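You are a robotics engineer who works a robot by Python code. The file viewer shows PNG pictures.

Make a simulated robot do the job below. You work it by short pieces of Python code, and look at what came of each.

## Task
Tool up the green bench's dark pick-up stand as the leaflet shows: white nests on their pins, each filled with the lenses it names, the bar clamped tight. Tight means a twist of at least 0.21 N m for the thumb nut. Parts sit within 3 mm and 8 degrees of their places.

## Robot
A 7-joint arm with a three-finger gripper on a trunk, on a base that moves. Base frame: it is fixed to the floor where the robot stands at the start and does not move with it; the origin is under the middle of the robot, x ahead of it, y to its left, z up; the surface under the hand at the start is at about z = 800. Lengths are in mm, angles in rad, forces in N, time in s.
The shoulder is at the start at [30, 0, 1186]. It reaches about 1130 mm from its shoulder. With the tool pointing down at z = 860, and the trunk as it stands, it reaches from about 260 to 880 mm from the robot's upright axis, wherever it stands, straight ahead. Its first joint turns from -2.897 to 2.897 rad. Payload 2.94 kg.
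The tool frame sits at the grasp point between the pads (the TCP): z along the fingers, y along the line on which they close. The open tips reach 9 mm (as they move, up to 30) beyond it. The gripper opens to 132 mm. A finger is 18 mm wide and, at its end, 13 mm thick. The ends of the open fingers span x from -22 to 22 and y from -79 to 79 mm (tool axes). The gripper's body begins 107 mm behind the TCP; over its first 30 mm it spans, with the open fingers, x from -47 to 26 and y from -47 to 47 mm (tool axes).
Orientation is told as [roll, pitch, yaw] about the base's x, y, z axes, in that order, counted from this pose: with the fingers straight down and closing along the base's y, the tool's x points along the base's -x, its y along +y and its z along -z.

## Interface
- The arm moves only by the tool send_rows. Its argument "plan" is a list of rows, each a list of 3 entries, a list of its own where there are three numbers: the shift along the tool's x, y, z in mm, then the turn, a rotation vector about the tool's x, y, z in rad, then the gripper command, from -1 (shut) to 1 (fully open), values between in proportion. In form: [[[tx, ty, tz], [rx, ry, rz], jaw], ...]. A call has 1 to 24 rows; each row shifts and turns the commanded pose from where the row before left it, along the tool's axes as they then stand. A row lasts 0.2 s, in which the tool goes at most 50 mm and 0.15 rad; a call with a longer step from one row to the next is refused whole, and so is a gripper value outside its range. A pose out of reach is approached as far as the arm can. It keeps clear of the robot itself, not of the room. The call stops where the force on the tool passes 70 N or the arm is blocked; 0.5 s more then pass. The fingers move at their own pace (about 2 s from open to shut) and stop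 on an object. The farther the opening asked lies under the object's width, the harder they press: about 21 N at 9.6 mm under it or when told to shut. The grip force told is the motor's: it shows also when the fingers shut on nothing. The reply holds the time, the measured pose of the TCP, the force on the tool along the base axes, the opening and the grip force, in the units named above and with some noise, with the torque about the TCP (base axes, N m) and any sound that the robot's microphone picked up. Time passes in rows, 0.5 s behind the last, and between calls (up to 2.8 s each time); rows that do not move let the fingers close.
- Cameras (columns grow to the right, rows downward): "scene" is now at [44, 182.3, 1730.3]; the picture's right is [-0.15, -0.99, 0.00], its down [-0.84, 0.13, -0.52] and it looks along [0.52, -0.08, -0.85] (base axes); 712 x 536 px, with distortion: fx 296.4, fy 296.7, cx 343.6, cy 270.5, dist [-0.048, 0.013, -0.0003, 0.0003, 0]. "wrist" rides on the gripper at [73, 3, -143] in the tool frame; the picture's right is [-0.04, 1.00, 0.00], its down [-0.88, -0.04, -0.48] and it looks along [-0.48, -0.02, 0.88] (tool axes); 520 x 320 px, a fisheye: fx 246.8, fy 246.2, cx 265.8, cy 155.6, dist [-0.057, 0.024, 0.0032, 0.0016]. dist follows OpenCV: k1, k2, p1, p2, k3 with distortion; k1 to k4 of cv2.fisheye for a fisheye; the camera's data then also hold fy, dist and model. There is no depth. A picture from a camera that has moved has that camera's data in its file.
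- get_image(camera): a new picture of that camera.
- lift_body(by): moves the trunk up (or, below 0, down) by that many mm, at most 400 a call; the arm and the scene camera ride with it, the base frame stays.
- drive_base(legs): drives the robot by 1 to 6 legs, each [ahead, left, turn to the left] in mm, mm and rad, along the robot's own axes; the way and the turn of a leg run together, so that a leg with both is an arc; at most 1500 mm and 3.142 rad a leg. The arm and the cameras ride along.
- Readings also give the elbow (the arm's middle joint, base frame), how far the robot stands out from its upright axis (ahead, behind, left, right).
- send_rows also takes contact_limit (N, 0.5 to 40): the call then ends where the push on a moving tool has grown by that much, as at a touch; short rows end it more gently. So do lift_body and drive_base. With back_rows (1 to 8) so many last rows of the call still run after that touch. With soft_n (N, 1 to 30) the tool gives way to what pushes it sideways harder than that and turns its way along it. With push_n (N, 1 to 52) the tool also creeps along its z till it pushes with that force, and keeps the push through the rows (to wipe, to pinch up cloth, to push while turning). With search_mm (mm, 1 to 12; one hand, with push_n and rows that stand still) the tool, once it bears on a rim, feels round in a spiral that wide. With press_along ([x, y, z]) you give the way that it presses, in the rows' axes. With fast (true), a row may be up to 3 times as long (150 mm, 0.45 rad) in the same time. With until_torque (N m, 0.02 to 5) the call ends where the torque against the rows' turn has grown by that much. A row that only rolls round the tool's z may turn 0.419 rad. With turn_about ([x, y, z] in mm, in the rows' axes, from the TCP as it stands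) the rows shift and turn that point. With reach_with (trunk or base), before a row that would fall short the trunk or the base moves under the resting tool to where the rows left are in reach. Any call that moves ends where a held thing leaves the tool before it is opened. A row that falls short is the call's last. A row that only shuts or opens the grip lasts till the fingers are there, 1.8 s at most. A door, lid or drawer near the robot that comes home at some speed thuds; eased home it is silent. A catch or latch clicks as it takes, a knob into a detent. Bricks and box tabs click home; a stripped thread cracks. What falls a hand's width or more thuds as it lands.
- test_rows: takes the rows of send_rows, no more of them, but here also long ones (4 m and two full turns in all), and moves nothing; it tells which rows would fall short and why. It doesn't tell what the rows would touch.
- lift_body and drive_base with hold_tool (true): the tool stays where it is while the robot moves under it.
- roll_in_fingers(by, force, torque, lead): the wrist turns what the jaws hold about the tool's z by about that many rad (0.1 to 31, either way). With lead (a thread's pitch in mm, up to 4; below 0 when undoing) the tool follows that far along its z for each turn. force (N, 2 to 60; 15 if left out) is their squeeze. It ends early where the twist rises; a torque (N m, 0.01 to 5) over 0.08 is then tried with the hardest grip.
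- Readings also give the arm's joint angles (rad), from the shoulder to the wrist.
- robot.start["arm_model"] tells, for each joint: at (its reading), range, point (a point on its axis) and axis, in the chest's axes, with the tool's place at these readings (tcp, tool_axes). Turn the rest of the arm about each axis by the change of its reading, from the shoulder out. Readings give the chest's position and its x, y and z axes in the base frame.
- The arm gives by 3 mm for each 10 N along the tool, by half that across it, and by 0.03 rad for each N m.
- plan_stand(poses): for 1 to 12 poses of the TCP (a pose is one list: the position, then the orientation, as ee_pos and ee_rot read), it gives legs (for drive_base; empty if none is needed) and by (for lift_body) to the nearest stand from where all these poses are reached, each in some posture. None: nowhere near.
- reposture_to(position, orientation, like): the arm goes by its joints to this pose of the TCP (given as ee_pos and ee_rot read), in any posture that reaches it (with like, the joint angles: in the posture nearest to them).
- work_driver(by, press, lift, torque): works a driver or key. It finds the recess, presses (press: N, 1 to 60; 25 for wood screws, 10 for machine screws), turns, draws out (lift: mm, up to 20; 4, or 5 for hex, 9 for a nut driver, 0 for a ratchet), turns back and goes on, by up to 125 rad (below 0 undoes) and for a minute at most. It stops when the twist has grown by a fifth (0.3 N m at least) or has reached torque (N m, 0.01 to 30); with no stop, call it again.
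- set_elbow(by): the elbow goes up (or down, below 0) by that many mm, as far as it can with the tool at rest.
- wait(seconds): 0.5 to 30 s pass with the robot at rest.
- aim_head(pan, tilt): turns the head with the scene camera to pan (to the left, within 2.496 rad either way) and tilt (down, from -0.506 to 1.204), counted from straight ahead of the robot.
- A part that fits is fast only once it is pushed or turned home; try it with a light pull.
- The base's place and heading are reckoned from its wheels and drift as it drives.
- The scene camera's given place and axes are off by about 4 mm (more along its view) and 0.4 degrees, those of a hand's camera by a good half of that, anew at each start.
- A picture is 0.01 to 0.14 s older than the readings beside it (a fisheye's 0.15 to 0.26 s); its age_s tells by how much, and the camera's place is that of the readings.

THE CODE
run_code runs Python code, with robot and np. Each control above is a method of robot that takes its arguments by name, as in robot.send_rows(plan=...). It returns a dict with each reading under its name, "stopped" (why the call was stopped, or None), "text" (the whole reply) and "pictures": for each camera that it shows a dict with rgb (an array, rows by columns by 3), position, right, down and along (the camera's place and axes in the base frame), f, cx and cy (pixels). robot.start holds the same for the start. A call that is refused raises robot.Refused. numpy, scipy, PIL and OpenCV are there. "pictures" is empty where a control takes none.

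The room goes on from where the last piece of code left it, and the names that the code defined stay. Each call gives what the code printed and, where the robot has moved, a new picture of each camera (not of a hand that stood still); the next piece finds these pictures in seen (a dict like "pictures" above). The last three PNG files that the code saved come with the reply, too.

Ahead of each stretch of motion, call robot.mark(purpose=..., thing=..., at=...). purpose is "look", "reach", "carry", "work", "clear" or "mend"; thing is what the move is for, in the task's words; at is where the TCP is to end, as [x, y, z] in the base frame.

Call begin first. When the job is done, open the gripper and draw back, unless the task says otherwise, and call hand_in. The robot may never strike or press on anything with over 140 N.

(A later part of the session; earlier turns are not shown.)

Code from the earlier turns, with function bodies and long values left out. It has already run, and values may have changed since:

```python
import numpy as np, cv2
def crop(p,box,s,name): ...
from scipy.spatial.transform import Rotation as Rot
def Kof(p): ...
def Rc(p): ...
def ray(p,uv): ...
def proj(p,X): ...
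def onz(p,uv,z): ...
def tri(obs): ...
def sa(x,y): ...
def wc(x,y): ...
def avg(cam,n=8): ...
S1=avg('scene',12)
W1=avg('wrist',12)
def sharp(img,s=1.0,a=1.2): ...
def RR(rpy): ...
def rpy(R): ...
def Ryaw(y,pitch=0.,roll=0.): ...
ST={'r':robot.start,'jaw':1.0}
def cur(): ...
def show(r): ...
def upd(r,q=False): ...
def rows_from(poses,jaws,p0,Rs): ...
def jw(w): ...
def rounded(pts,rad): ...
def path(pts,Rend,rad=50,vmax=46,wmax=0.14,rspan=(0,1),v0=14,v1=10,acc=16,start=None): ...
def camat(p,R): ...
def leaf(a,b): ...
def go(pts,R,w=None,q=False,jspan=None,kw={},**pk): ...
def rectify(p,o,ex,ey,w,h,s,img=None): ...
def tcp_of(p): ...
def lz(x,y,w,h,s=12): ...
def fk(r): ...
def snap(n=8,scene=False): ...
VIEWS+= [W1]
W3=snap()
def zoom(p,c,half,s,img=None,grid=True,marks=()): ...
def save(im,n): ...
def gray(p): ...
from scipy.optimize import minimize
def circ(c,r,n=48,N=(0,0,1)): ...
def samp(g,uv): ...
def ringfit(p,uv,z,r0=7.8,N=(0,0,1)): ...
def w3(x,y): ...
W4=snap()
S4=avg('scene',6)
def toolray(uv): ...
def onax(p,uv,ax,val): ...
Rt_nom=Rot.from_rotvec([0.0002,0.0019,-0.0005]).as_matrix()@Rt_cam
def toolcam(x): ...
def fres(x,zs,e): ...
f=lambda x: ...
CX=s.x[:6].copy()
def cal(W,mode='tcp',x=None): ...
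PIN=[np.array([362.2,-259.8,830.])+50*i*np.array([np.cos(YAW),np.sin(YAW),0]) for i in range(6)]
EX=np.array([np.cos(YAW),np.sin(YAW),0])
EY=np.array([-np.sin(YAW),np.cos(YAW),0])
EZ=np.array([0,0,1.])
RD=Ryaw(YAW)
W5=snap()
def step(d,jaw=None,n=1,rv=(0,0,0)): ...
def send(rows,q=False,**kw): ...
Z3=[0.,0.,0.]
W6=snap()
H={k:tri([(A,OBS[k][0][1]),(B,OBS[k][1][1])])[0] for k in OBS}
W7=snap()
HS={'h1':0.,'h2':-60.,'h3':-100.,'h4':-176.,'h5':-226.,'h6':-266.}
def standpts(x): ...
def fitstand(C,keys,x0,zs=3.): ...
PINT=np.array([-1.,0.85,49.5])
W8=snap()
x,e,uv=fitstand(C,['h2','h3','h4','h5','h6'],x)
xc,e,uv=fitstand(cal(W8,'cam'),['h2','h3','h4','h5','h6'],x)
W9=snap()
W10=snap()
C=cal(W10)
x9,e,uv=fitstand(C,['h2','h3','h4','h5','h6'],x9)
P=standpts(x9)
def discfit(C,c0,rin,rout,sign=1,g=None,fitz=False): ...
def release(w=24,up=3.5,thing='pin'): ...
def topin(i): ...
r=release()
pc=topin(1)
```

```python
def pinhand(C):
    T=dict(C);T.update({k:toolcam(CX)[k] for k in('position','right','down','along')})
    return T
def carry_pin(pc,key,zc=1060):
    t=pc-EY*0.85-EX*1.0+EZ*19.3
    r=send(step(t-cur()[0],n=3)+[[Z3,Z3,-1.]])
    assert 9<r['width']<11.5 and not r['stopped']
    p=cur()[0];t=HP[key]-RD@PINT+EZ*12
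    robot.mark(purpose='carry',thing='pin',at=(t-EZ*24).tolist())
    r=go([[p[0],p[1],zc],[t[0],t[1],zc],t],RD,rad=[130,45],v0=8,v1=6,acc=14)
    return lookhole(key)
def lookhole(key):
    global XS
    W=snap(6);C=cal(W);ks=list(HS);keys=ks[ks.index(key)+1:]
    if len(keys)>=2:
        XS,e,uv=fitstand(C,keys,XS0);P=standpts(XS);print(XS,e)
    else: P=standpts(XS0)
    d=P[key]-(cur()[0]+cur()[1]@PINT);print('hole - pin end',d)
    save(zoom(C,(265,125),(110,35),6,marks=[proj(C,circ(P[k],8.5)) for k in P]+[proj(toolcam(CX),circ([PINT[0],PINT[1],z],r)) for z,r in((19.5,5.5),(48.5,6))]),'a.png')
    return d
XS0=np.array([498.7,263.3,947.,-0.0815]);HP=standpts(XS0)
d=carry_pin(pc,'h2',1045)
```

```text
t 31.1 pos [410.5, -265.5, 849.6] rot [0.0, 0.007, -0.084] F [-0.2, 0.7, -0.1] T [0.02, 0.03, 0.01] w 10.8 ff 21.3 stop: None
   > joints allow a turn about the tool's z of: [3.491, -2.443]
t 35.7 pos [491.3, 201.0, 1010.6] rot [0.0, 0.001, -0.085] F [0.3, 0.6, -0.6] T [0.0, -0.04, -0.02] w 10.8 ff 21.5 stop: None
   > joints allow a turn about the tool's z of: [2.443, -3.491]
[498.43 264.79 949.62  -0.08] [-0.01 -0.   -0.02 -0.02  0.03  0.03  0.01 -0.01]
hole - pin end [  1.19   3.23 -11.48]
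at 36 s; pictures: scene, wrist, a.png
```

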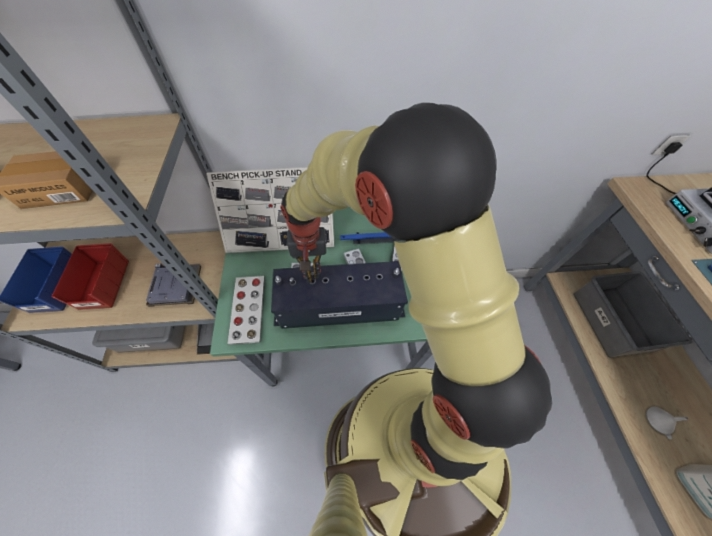

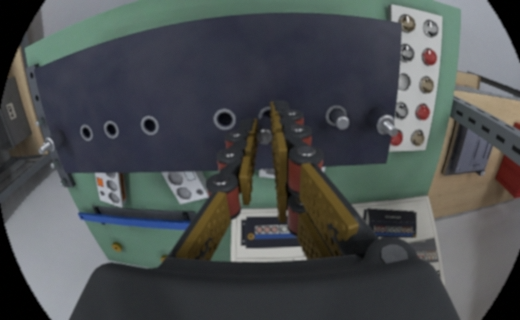

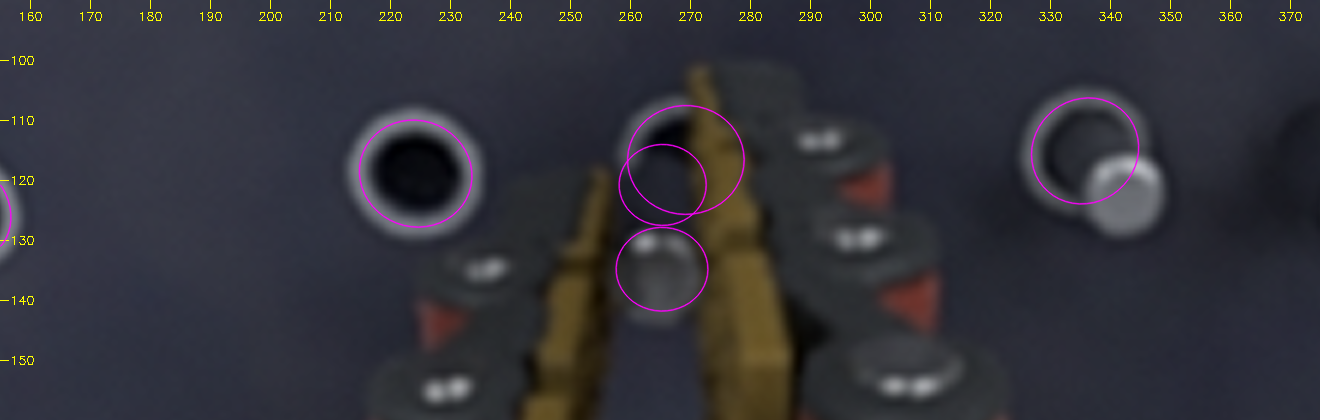

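```python
save(np.hstack([zoom(W,(265,130),(18,25),14,img=np.clip(W['f32']*2,0,255).astype(np.uint8),marks=[proj(toolcam(CX),circ([PINT[0],PINT[1],z],r)) for z,r in((19.5,5.5),(48.5,6))]) for W in (W7,VIEWS[-1])]),'b.png')
def insert(d,key,lim=10):
    robot.mark(purpose='work',thing='pin',at=(cur()[0]+d-EZ*12).tolist())
    z0=cur()[0][2]
    rows=step([d[0],d[1],d[2]+5],n=2)+step([0,0,-21],n=7)
    r=send(rows,contact_limit=lim)
    W=snap(6);C=cal(W);ks=list(HS);keys=ks[ks.index(key)+1:]
    if len(keys)>=2:
        x,e,uv=fitstand(C,keys,XS0);P=standpts(x);print('hole - pin end',P[key]-(cur()[0]+cur()[1]@PINT))
    print('went down past plate',z0+d[2]-cur()[0][2])
    save(zoom(C,(265,125),(110,35),6),'a.png')
    return r
r=insert(d+np.array([-0.4,0.3,0]),'h2')
```

```text
t 37.8 pos [491.3, 205.4, 984.6] rot [-0.002, 0.0, -0.084] F [0.6, -4.4, 6.6] T [-0.13, 0.0, 0.01] w 10.8 ff 21.2 stop: None
   > joints allow a turn about the tool's z of: [2.443, -3.491]
hole - pin end [ 0.89 -0.89 12.39]
went down past plate 14.52233574209879
at 38 s; pictures: scene, wrist, b.png, a.png
```

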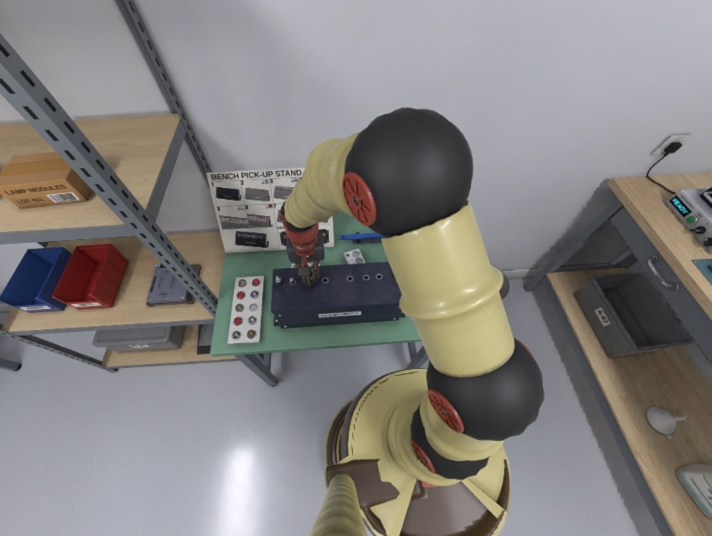

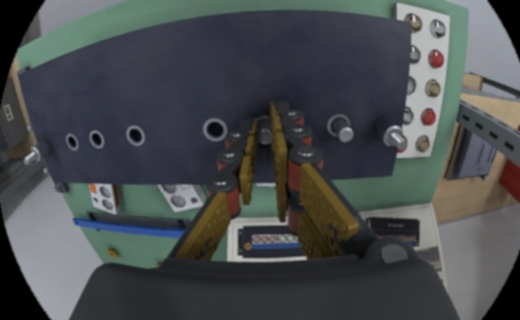

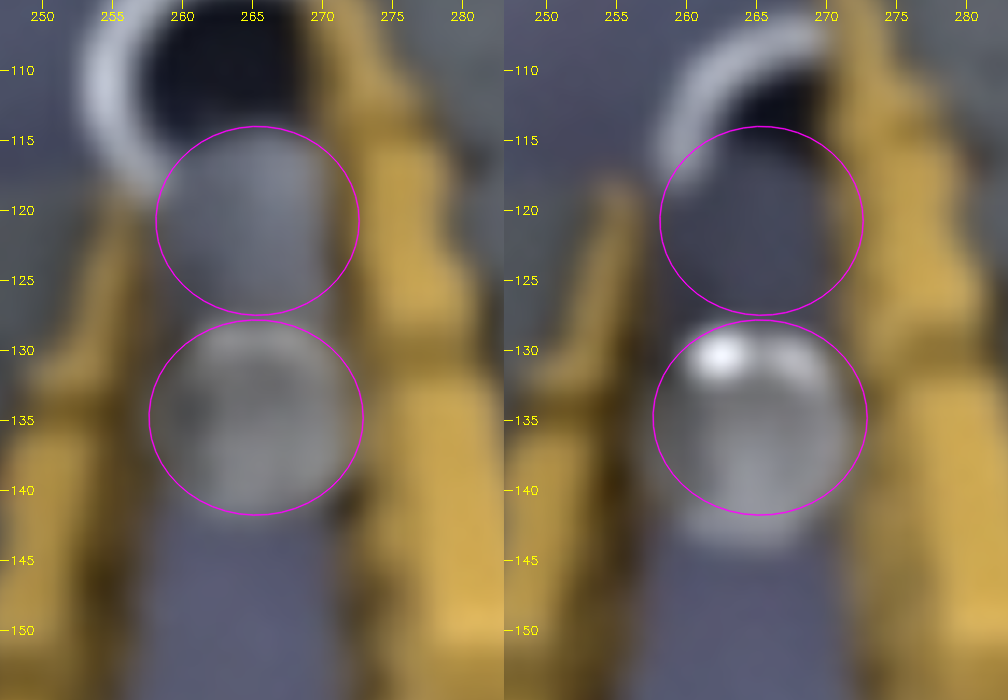

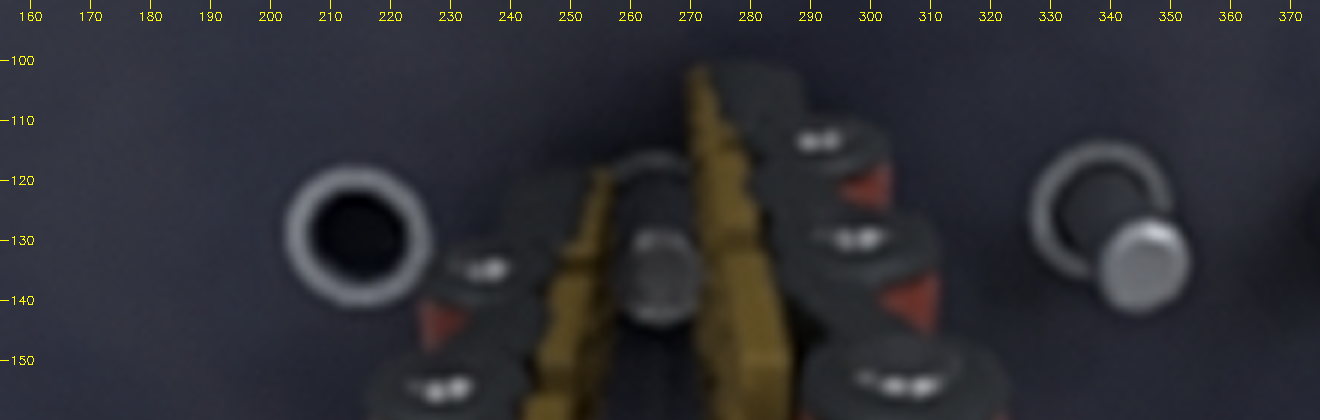

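```python
PINT=np.array([-1.2,0.3,49.5])
r=release(up=2.5);show(r)
pc=topin(2)
assert np.linalg.norm(pc-PIN[2])<4
d=carry_pin(pc,'h3',1062)
```

```text
t 39.0 pos [492.2, 207.2, 985.0] rot [0.002, 0.001, -0.085] F [-0.6, 0.4, 0.3] T [0.01, 0.01, 0.0] w 23.9 ff 0.1 stop: None
   > joints allow a turn about the tool's z of: [2.443, -3.491]
t 43.6 pos [461.2, -273.3, 872.2] rot [0.004, 0.001, -0.085] F [0.0, 0.4, 0.4] T [0.0, 0.01, 0.0] w 23.9 ff 0.0 stop: None
   > joints allow a turn about the tool's z of: [3.491, -2.443]
[(array([-0.03, -0.86,  0.  ]), np.float32(39.11828)), (array([ 0.45, -1.13,  0.  ]), np.float32(50.83896))]
t 45.5 pos [462.2, -268.2, 848.1] rot [0.004, 0.003, -0.085] F [0.2, -0.8, -0.2] T [-0.06, 0.01, -0.02] w 10.4 ff 21.0 stop: None
   > joints allow a turn about the tool's z of: [3.491, -2.443]
t 50.1 pos [486.0, 166.9, 1008.4] rot [-0.002, -0.002, -0.076] F [-0.1, 0.3, 0.0] T [-0.04, -0.02, 0.0] w 10.0 ff 21.3 stop: None
   > joints allow a turn about the tool's z of: [2.443, -3.316]
[498.61 265.18 948.75  -0.08] [-0.01 -0.01 -0.02  0.03  0.04 -0.02]
hole - pin end [  3.13  -1.49 -10.15]
at 50 s; pictures: scene, wrist, a.png
```

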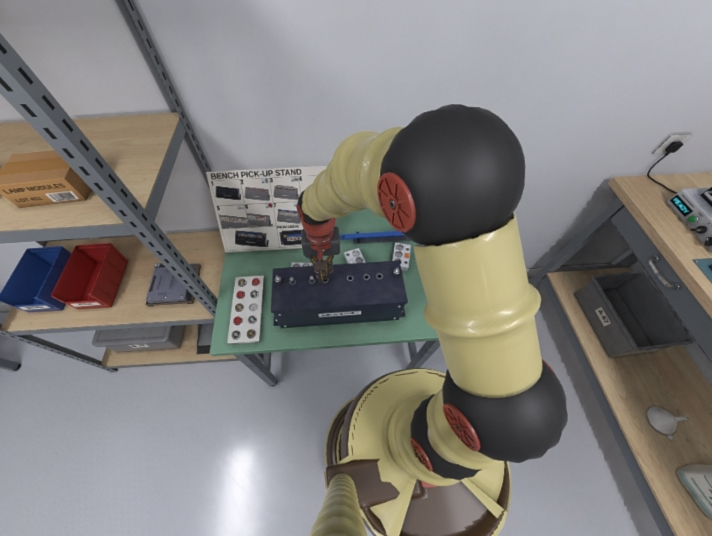

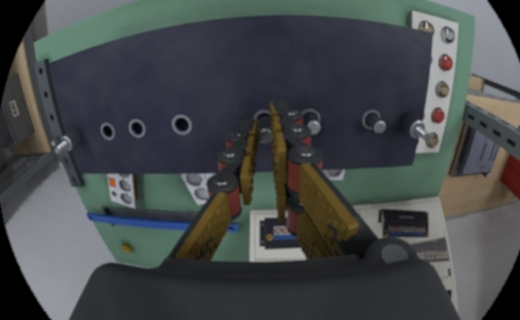

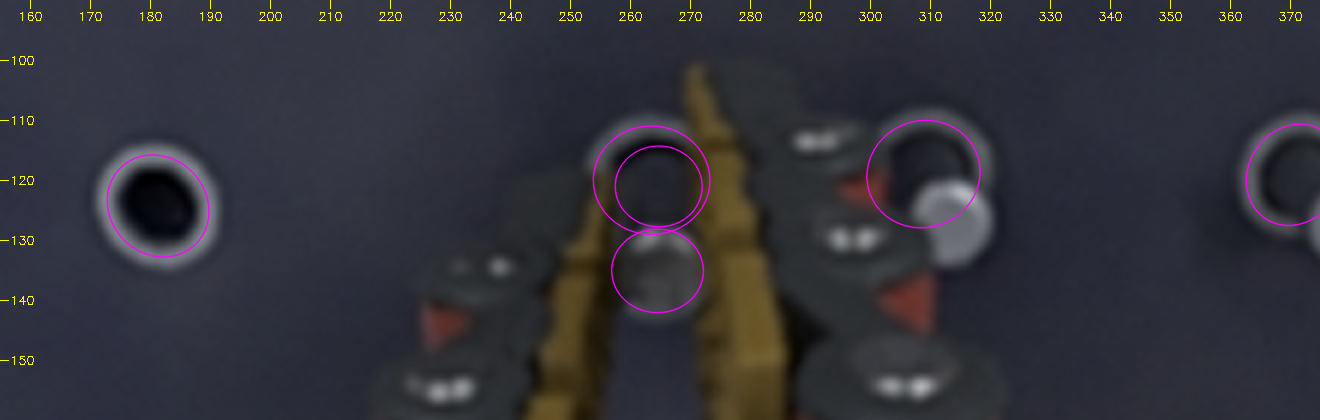

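```python
FILLED={'h1','h2'}
def fingermask(uv): 
    return (uv[:,0]>222)&(uv[:,0]<324)&(uv[:,1]>98)
def fitstand2(C,x0,skip=(),zs=3.,mask=fingermask):
    g=gray(C)
    def build(x):
        P=standpts(x);out=[]
        for k in HS:
            if k in skip: continue
            t=np.linspace(0,2*np.pi,48,endpoint=False);dirs=np.c_[np.cos(t),np.sin(t),0*t]
            if k in FILLED:
                v=C['position']-P[k];v[2]=0;v/=np.linalg.norm(v);dirs=dirs[dirs@v>-0.2]
            uv=proj(C,P[k]+dirs*11);ok=~mask(uv)&(uv[:,0]>30)&(uv[:,0]<490)&(uv[:,1]>3)
            if ok.sum()>8: out.append((k,dirs[ok]))
        return out
    x=np.array(x0,float)
    def cost(x,B):
        P=standpts(x);s=0
        for k,dirs in B:
            I=lambda r:samp(g,proj(C,P[k]+dirs*r))
            s+=(I(8.5)-0.5*I(6.0)-0.5*I(11.0)).sum()
        return -s/48+((x[2]-x0[2])/zs)**2*.05+((x[3]-x0[3])/0.005)**2*.05
    B=build(x)
    best=min((cost(x+[a,b,0,0],B),a,b) for a in range(-6,7) for b in range(-6,7));x=x+[best[1],best[2],0,0]
    for it in range(2):
        B=build(x);sc=np.array([1,1,1,.004])
        x=x+sc*minimize(lambda y:cost(x+y*sc,B),np.zeros(4),method='Nelder-Mead',options=dict(xatol=.01,fatol=1e-4,initial_simplex=np.r_[np.zeros((1,4)),np.eye(4)*.8])).x
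    return x,-cost(x,B)
C=cal(VIEWS[-1]);x,sc=fitstand2(C,XS0,skip=('h3',));print(x,sc,XS)
x_,sc=fitstand2(C,XS0,skip=('h3','h4','h5','h6'));print(x_,sc)
def lookhole(key):
    global XS
    W=snap(6);C=cal(W);XS,sc=fitstand2(C,XS0,skip=(key,));P=standpts(XS)
    d=P[key]-(cur()[0]+cur()[1]@PINT);print(XS,sc,'hole - pin end',d)
    save(zoom(C,(290,125),(110,35),6,marks=[proj(C,circ(P[k],8.5)) for k in P]+[proj(toolcam(CX),circ([PINT[0],PINT[1],z],r)) for z,r in((19.5,5.5),(48.5,6))]),'a.png')
    return d
def insert(d,key,lim=10):
    robot.mark(purpose='work',thing='pin',at=(cur()[0]+d-EZ*12).tolist())
    r=send(step([d[0],d[1],d[2]+5],n=2)+step([0,0,-21],n=7),contact_limit=lim)
    d=lookhole(key)
    if d[2]>10.3: FILLED.add(key)
    return d
d=standpts(x)['h3']-(cur()[0]+cur()[1]@PINT);print(d)
d=insert(d,'h3')
```

```text
[498.38 265.47 949.23  -0.08] 153.68582186628223 [498.61 265.18 948.75  -0.08]
[496.95 263.95 953.02  -0.08] 18.81159885614568
[ 2.95 -1.2  -9.68]
t 52.2 pos [488.8, 165.1, 984.3] rot [-0.001, -0.007, -0.074] F [2.2, 0.1, 2.9] T [0.02, -0.09, 0.02] w 10.0 ff 21.0 stop: None
   > joints allow a turn about the tool's z of: [2.443, -3.316]
[498.42 265.52 946.19  -0.08] 165.50385026628413 hole - pin end [ 0.13  0.6  11.38]
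at 52 s; pictures: scene, wrist, a.png
```

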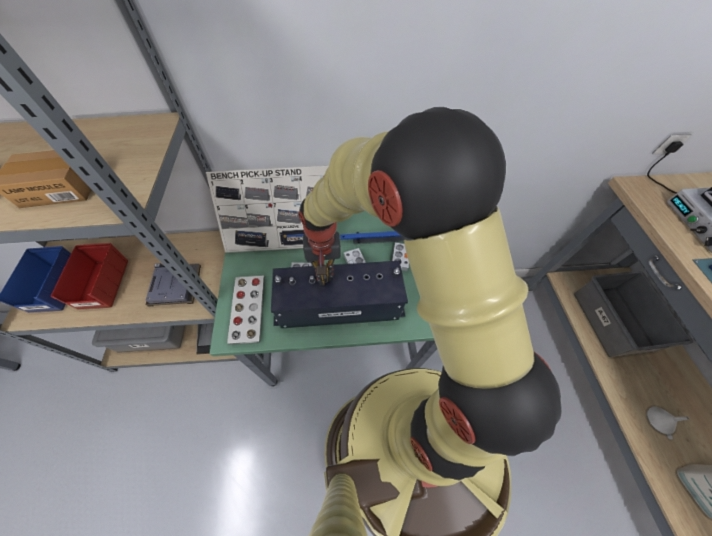

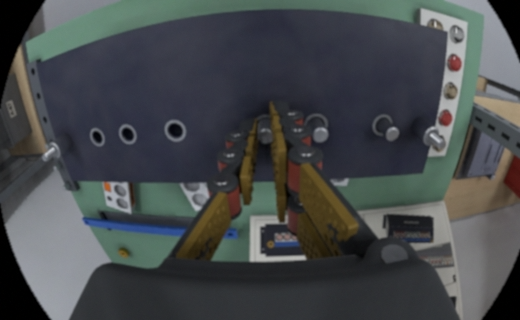

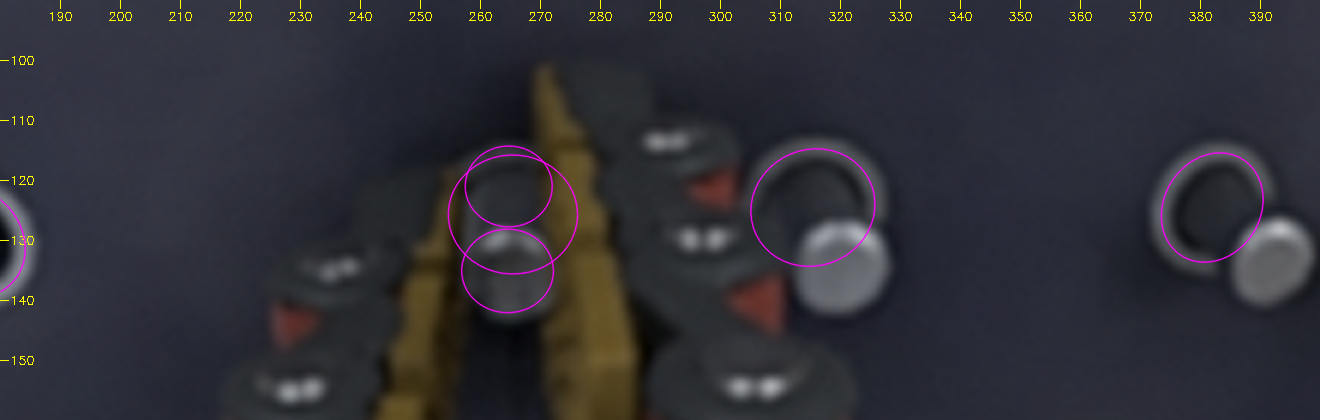

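```python
PINT=np.array([-1.2,0.6,49.5]);XS0=np.array([498.5,265.0,947.5,-0.0815]);HP=standpts(XS0)
r=release(up=1.5);show(r)
pc=topin(3)
assert np.linalg.norm(pc-PIN[3])<4
d=carry_pin(pc,'h4',1075)
```

```text
t 53.2 pos [487.7, 164.1, 983.3] rot [-0.001, -0.003, -0.074] F [-0.5, 0.5, -0.7] T [-0.03, -0.01, 0.01] w 24.1 ff 0.0 stop: None
   > joints allow a turn about the tool's z of: [2.443, -3.316]
t 57.5 pos [509.7, -275.2, 873.9] rot [-0.004, 0.0, -0.085] F [0.3, 0.0, 0.0] T [0.01, 0.0, 0.03] w 24.1 ff 0.0 stop: None
   > joints allow a turn about the tool's z of: [3.316, -2.443]
[(array([ 1.93, -0.26,  0.  ]), np.float32(36.09044)), (array([ 2.21, -0.11,  0.  ]), np.float32(51.037148))]
t 59.3 pos [512.1, -272.2, 849.6] rot [-0.004, 0.002, -0.085] F [0.8, -1.0, 0.2] T [-0.11, 0.0, 0.03] w 10.5 ff 20.9 stop: None
   > joints allow a turn about the tool's z of: [3.316, -2.443]
t 63.5 pos [484.7, 89.7, 1008.6] rot [-0.002, -0.002, -0.085] F [0.0, 0.0, 0.4] T [-0.01, 0.0, 0.02] w 10.3 ff 21.2 stop: None
   > joints allow a turn about the tool's z of: [2.618, -3.142]
[499.19 263.98 947.58  -0.08] 163.93307760657325 hole - pin end [ -0.97  -1.54 -11.52]
at 64 s; pictures: scene, wrist, a.png
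```

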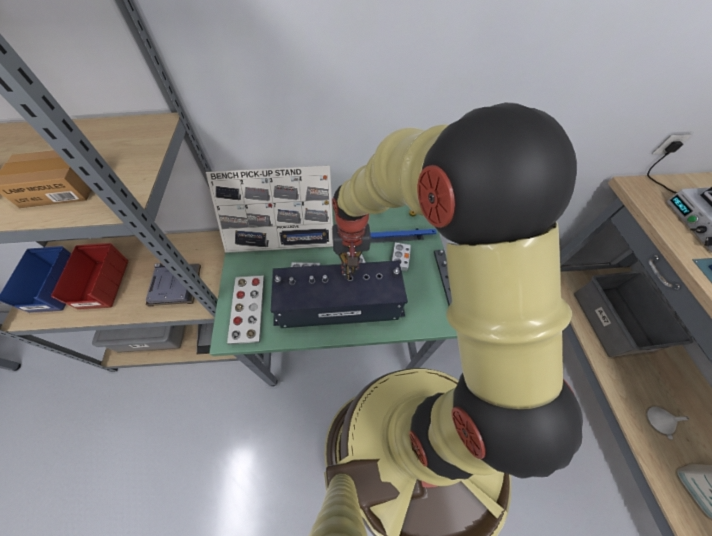

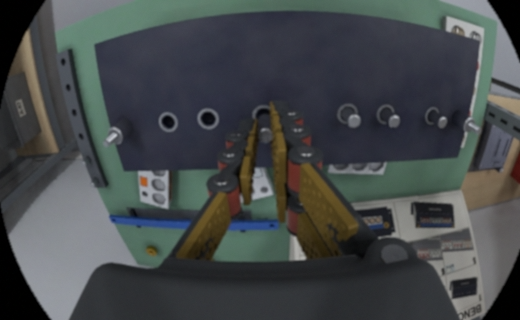

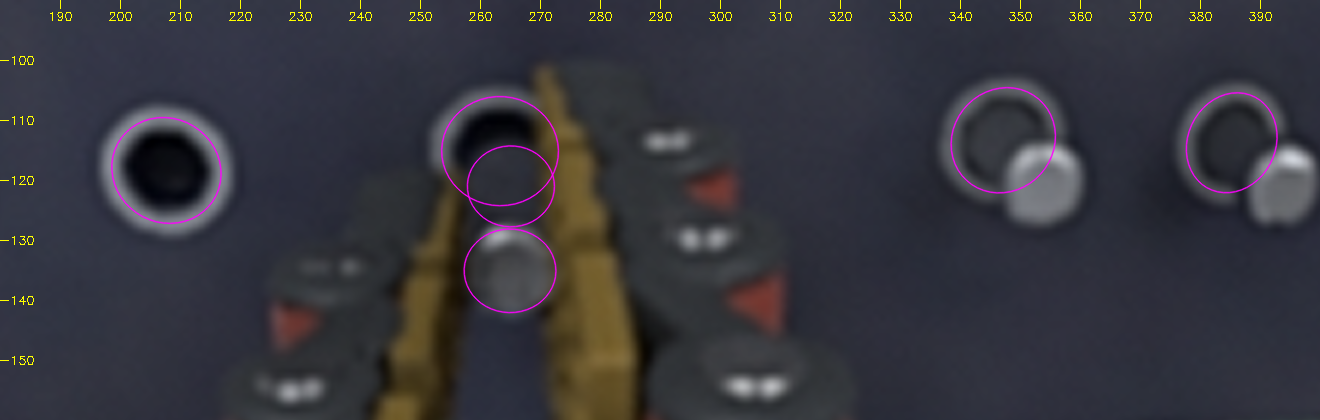

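```python
WH4=VIEWS[-1]
d=insert(d,'h4')
assert 'h4' in FILLED
r=release(up=1.5+ST['r']['force'][2]*.3);show(r)
pc=topin(4)
assert np.linalg.norm(pc-PIN[4])<4
d=carry_pin(pc,'h5',1080)
```

```text
t 66.2 pos [483.6, 88.7, 985.5] rot [0.002, -0.008, -0.085] F [0.5, 0.8, 2.4] T [-0.03, -0.05, 0.0] w 10.3 ff 21.3 stop: stopped in row 9: the force on the tool changed by as much as was asked; the commanded pose now lies on the row's line, as far along as the tool got
   > joints allow a turn about the tool's z of: [2.618, -3.142]
   > stopped in row 9: the force on the tool changed by as much as was asked; the commanded pose now lies on the row's line, as far along as the tool got
[498.62 265.46 948.56  -0.08] 173.46866212130664 hole - pin end [-0.73  0.77 12.55]
t 67.2 pos [482.0, 87.8, 987.1] rot [0.001, -0.008, -0.085] F [0.1, -0.1, 0.1] T [0.03, 0.01, 0.01] w 24.2 ff 0.0 stop: None
   > joints allow a turn about the tool's z of: [2.618, -3.142]
t 71.3 pos [560.7, -278.2, 871.7] rot [0.003, 0.007, -0.083] F [0.2, 0.1, 0.2] T [-0.02, -0.01, 0.0] w 24.2 ff 0.1 stop: None
   > joints allow a turn about the tool's z of: [3.316, -2.618]
[(array([0.94, 1.24, 0.  ]), np.float32(41.127804)), (array([1.59, 1.53, 0.  ]), np.float32(49.44113))]
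t 73.1 pos [560.9, -275.6, 848.6] rot [0.003, 0.009, -0.083] F [-0.4, -0.8, 0.0] T [-0.08, 0.0, -0.03] w 10.9 ff 21.1 stop: None
   > joints allow a turn about the tool's z of: [3.316, -2.618]
t 77.2 pos [480.5, 40.7, 1008.2] rot [-0.003, -0.006, -0.083] F [0.7, -0.5, 0.2] T [0.0, 0.02, -0.02] w 10.9 ff 21.5 stop: None
   > joints allow a turn about the tool's z of: [2.793, -3.142]
[499.14 264.02 948.83  -0.08] 76.73443967162738 hole - pin end [-0.81 -2.29 -9.87]
at 77 s; pictures: scene, wrist, a.png
```

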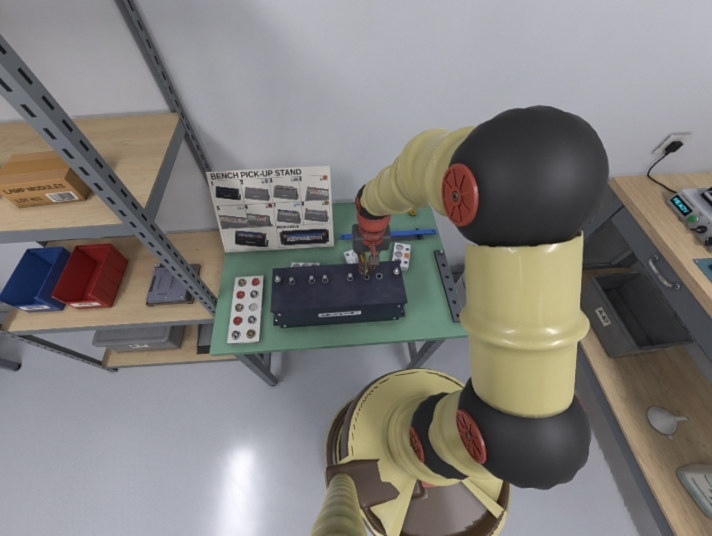

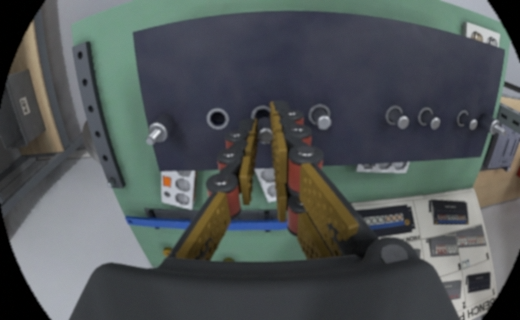

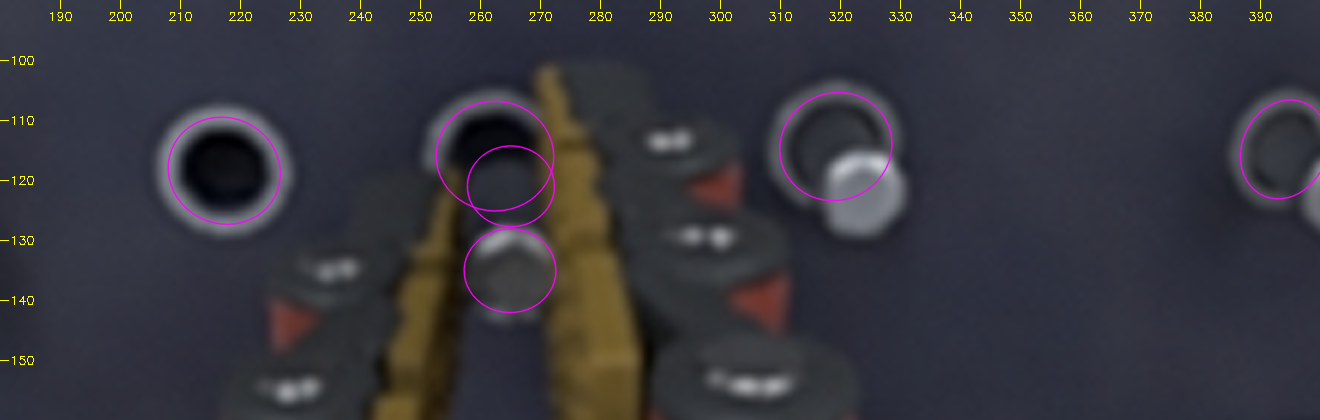

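```python
WH5=VIEWS[-1]
d=insert(d+np.array([-0.3,0.2,0]),'h5')
assert 'h5' in FILLED
r=release(up=1.5+ST['r']['force'][2]*.3);show(r)
pc=topin(5);WP6=VIEWS[-1]
assert np.linalg.norm(pc-PIN[5])<4
d=carry_pin(pc,'h6',1085)
```

```text
t 79.4 pos [478.0, 38.3, 983.3] rot [0.0, -0.009, -0.084] F [2.5, 2.9, 4.3] T [0.12, -0.09, -0.01] w 9.9 ff 20.7 stop: None
   > joints allow a turn about the tool's z of: [2.793, -3.142]
[497.8  264.76 946.68  -0.08] 90.31519682639008 hole - pin end [-0.06  0.74 12.87]
t 80.4 pos [478.2, 36.8, 985.0] rot [-0.002, -0.007, -0.084] F [0.5, -0.7, -0.5] T [-0.02, 0.05, 0.0] w 24.1 ff 0.1 stop: None
   > joints allow a turn about the tool's z of: [2.793, -3.142]
t 84.2 pos [610.5, -281.1, 870.4] rot [0.0, 0.0, -0.086] F [-1.0, -0.6, -0.2] T [-0.01, 0.02, 0.0] w 24.1 ff 0.0 stop: None
   > joints allow a turn about the tool's z of: [3.316, -2.618]
[(array([1.82, 2.08, 0.  ]), np.float32(39.96516))]
t 86.1 pos [610.8, -279.2, 850.5] rot [0.0, 0.002, -0.086] F [0.3, -1.6, -0.1] T [-0.1, 0.02, 0.01] w 10.5 ff 20.7 stop: None
   > joints allow a turn about the tool's z of: [3.316, -2.618]
t 90.3 pos [474.3, -2.0, 1009.6] rot [0.0, 0.002, -0.086] F [1.2, 0.0, -0.9] T [0.0, 0.0, 0.01] w 9.8 ff 21.0 stop: None
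   > joints allow a turn about the tool's z of: [2.793, -2.967]
[498.29 263.1  949.3   -0.08] 52.02338616074684 hole - pin end [  0.83  -0.49 -10.8 ]
at 90 s; pictures: scene, wrist, a.png
```

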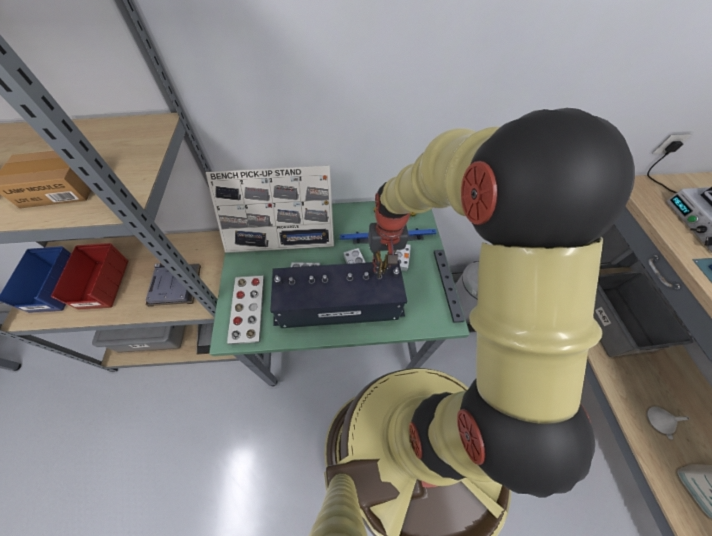

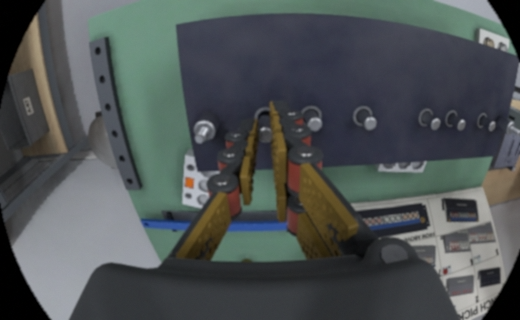

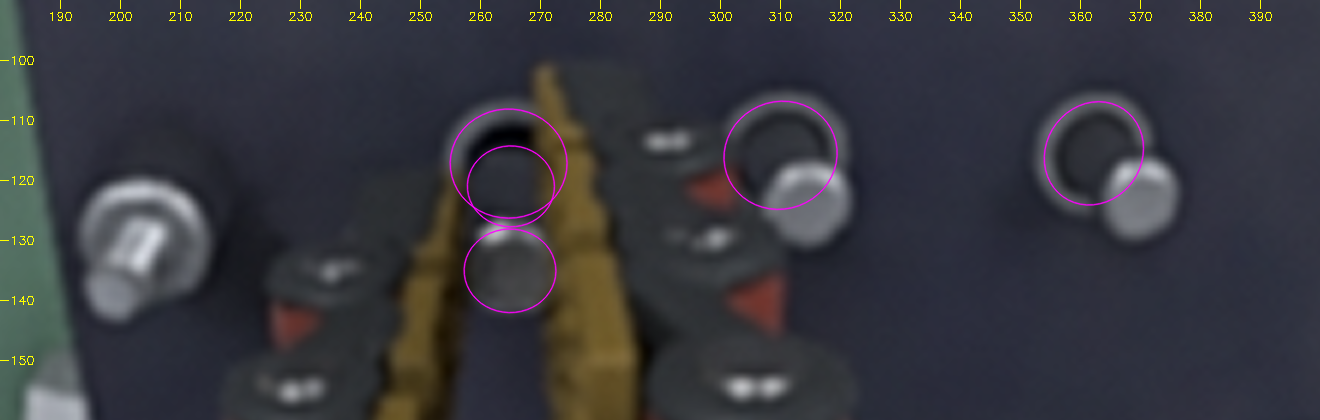

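```python
WH6=VIEWS[-1]
d=insert(d,'h6')
def top(C,x0,x1,y0,y1,z,s=4,marks=(),img=None):
    # plan view: up = +x, left = +y
    im=rectify(C,[x1,y1,z],[0,-1,0],[-1,0,0],y1-y0,x1-x0,s,sharp(C['f32'],1.,1.) if img is None else img).copy()
    for x in range(int(np.ceil(x0/20)*20),int(x1),20): cv2.line(im,(0,int((x1-x)*s)),(8,int((x1-x)*s)),(255,255,0));cv2.putText(im,str(x),(10,int((x1-x)*s)+4),0,.4,(255,255,0))
    for y in range(int(np.ceil(y0/20)*20),int(y1),20): cv2.line(im,(int((y1-y)*s),0),(int((y1-y)*s),8),(255,255,0));cv2.putText(im,str(y),(int((y1-y)*s)-12,20),0,.4,(255,255,0))
    for m in marks:
        m=np.array(m);o=C['position'];m=o+(m-o)*((z-o[2])/(m[:,2]-o[2]))[:,None]
        cv2.polylines(im,[np.int32(np.round(np.c_[y1-m[:,1],x1-m[:,0]]*s*16))],False,(255,0,255),1,cv2.LINE_AA,4)
    return im
save(np.vstack([top(cal(W),540,780,-260,320,822,2) for W in(W1,W3,WH4)]),'b.png')
save(np.vstack([top(cal(W),540,780,-260,320,822,2) for W in(W7,WH5,WP6)]),'c.png')
```

```text
t 92.4 pos [476.7, 0.2, 986.3] rot [-0.002, 0.002, -0.086] F [-1.6, -1.4, 9.4] T [-0.01, 0.08, 0.02] w 9.8 ff 21.1 stop: None
   > joints allow a turn about the tool's z of: [2.793, -2.967]
[498.64 265.11 949.28  -0.08] 48.00226640560118 hole - pin end [-1.15 -0.59 12.48]
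at 92 s; pictures: scene, wrist, a.png, b.png, c.png
```

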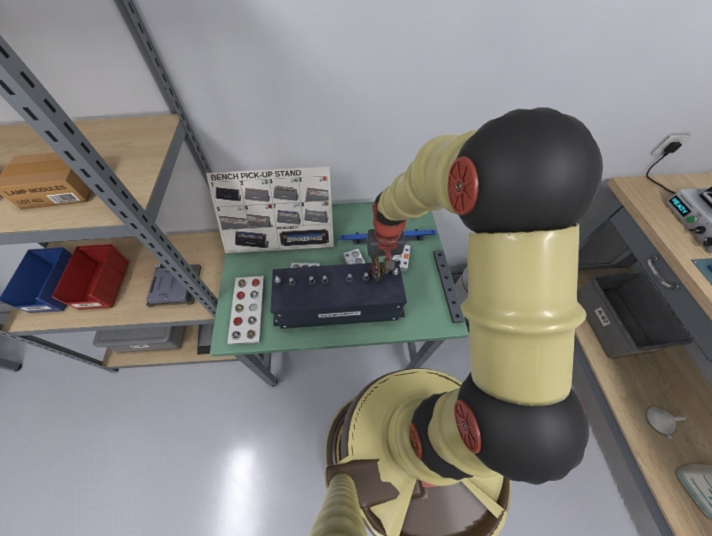

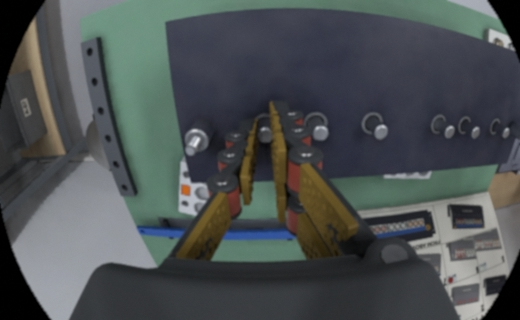

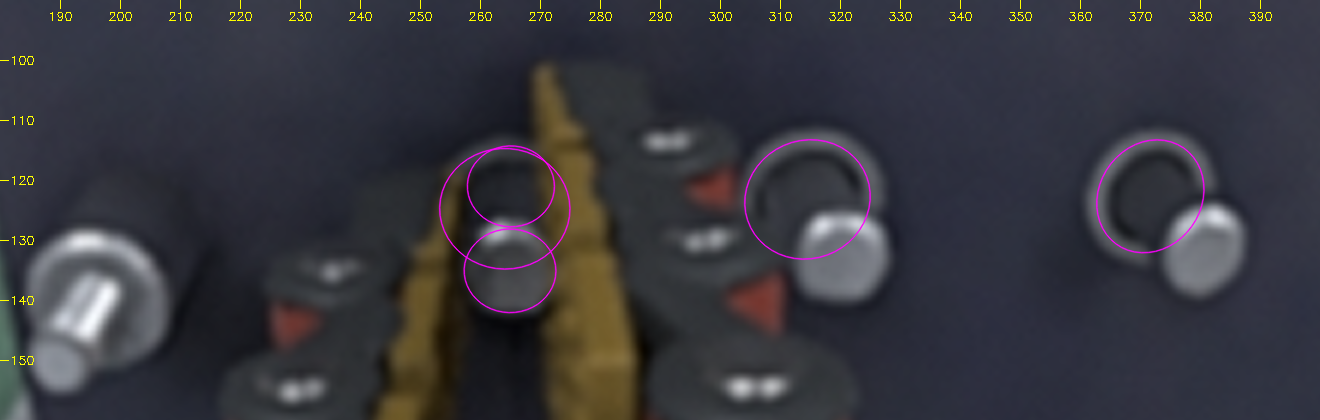

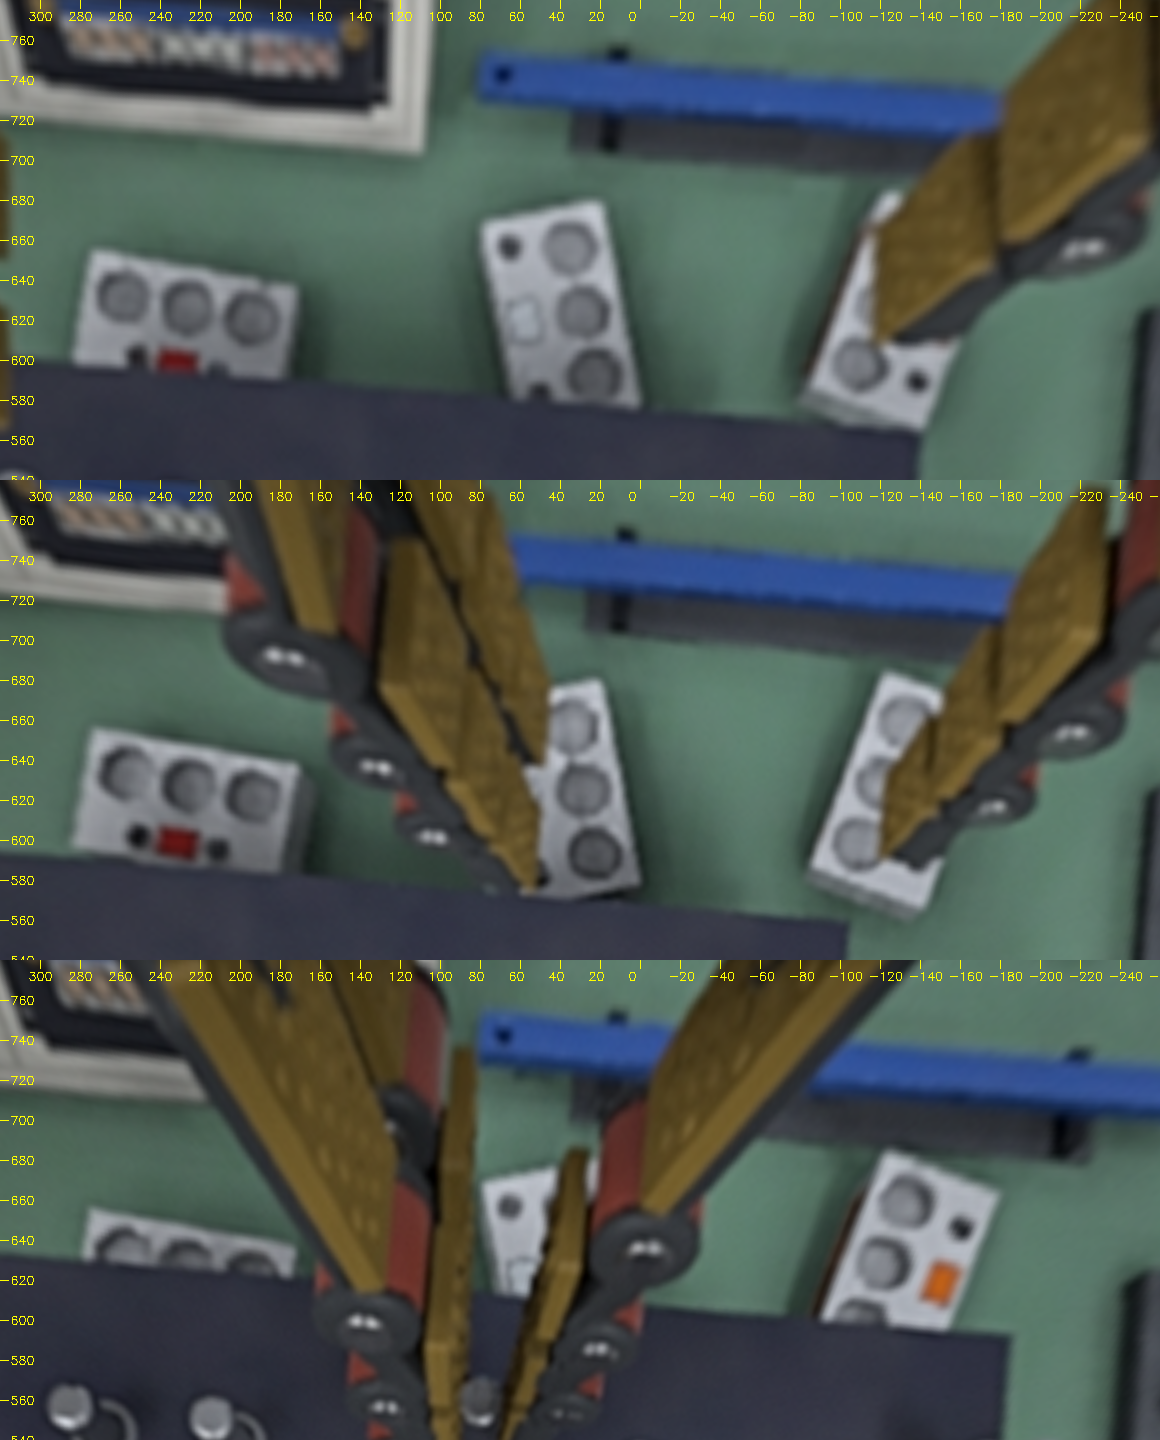

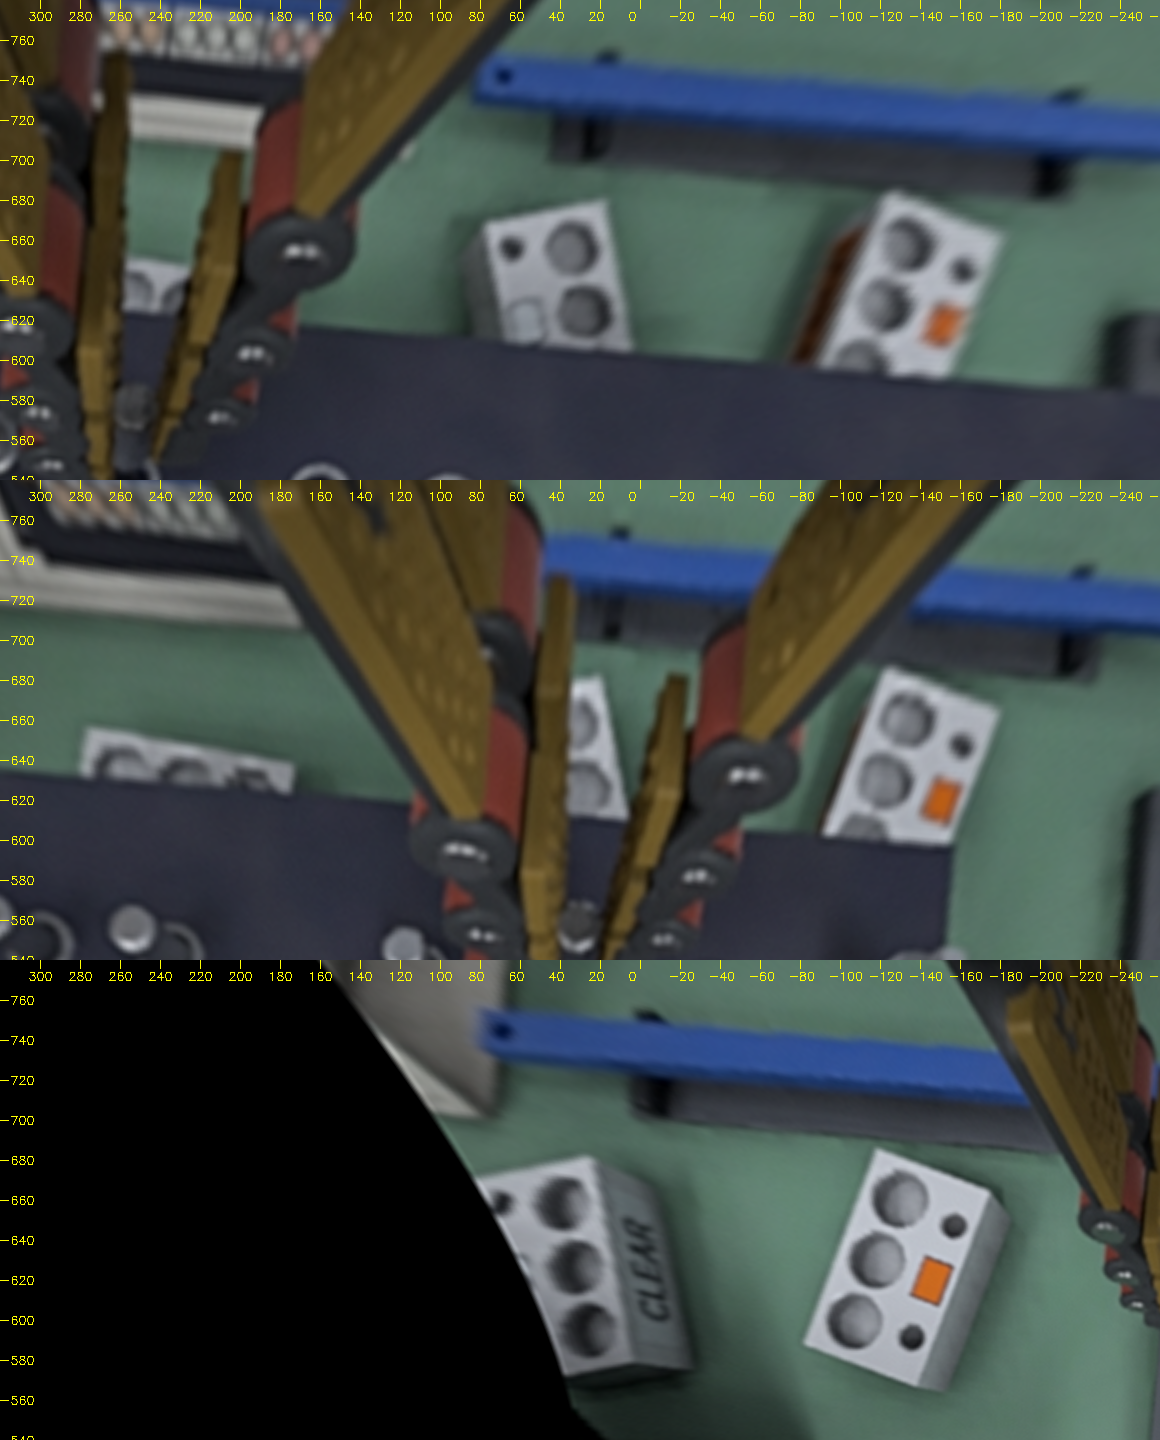

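```python
save(zoom(WP6,(420,135),(90,75),7),'a.png')
save(np.vstack([zoom(W3,(395,115),(40,25),12),zoom(W1,(322,130),(40,25),12)]),'b.png')
T=toolcam(CX)
for nm,uv,x in(('thumb knuckle3 centre',(161,181),10),('outer',(149,185),10),('finger knuckle3 centre',(372,151),23),('outer',(386,154),23),('k2 outer',(364.5,130),23),('k1 outer',(349.5,115),23)): print(nm,onax(T,uv,0,x))
save(np.hstack([zoom(S1,(345,195),(45,45),7),zoom(S4,(490,300),(45,45),7)]),'c.png')
```

```text
thumb knuckle3 centre [ 10.   -48.15 -53.46]
outer [ 10.   -53.52 -56.86]
finger knuckle3 centre [ 23.    48.32 -55.01]
outer [ 23.    54.02 -58.16]
k2 outer [ 23.    53.48 -31.79]
k1 outer [23.   52.51 -8.52]
at 92 s; pictures: a.png, b.png, c.png
```

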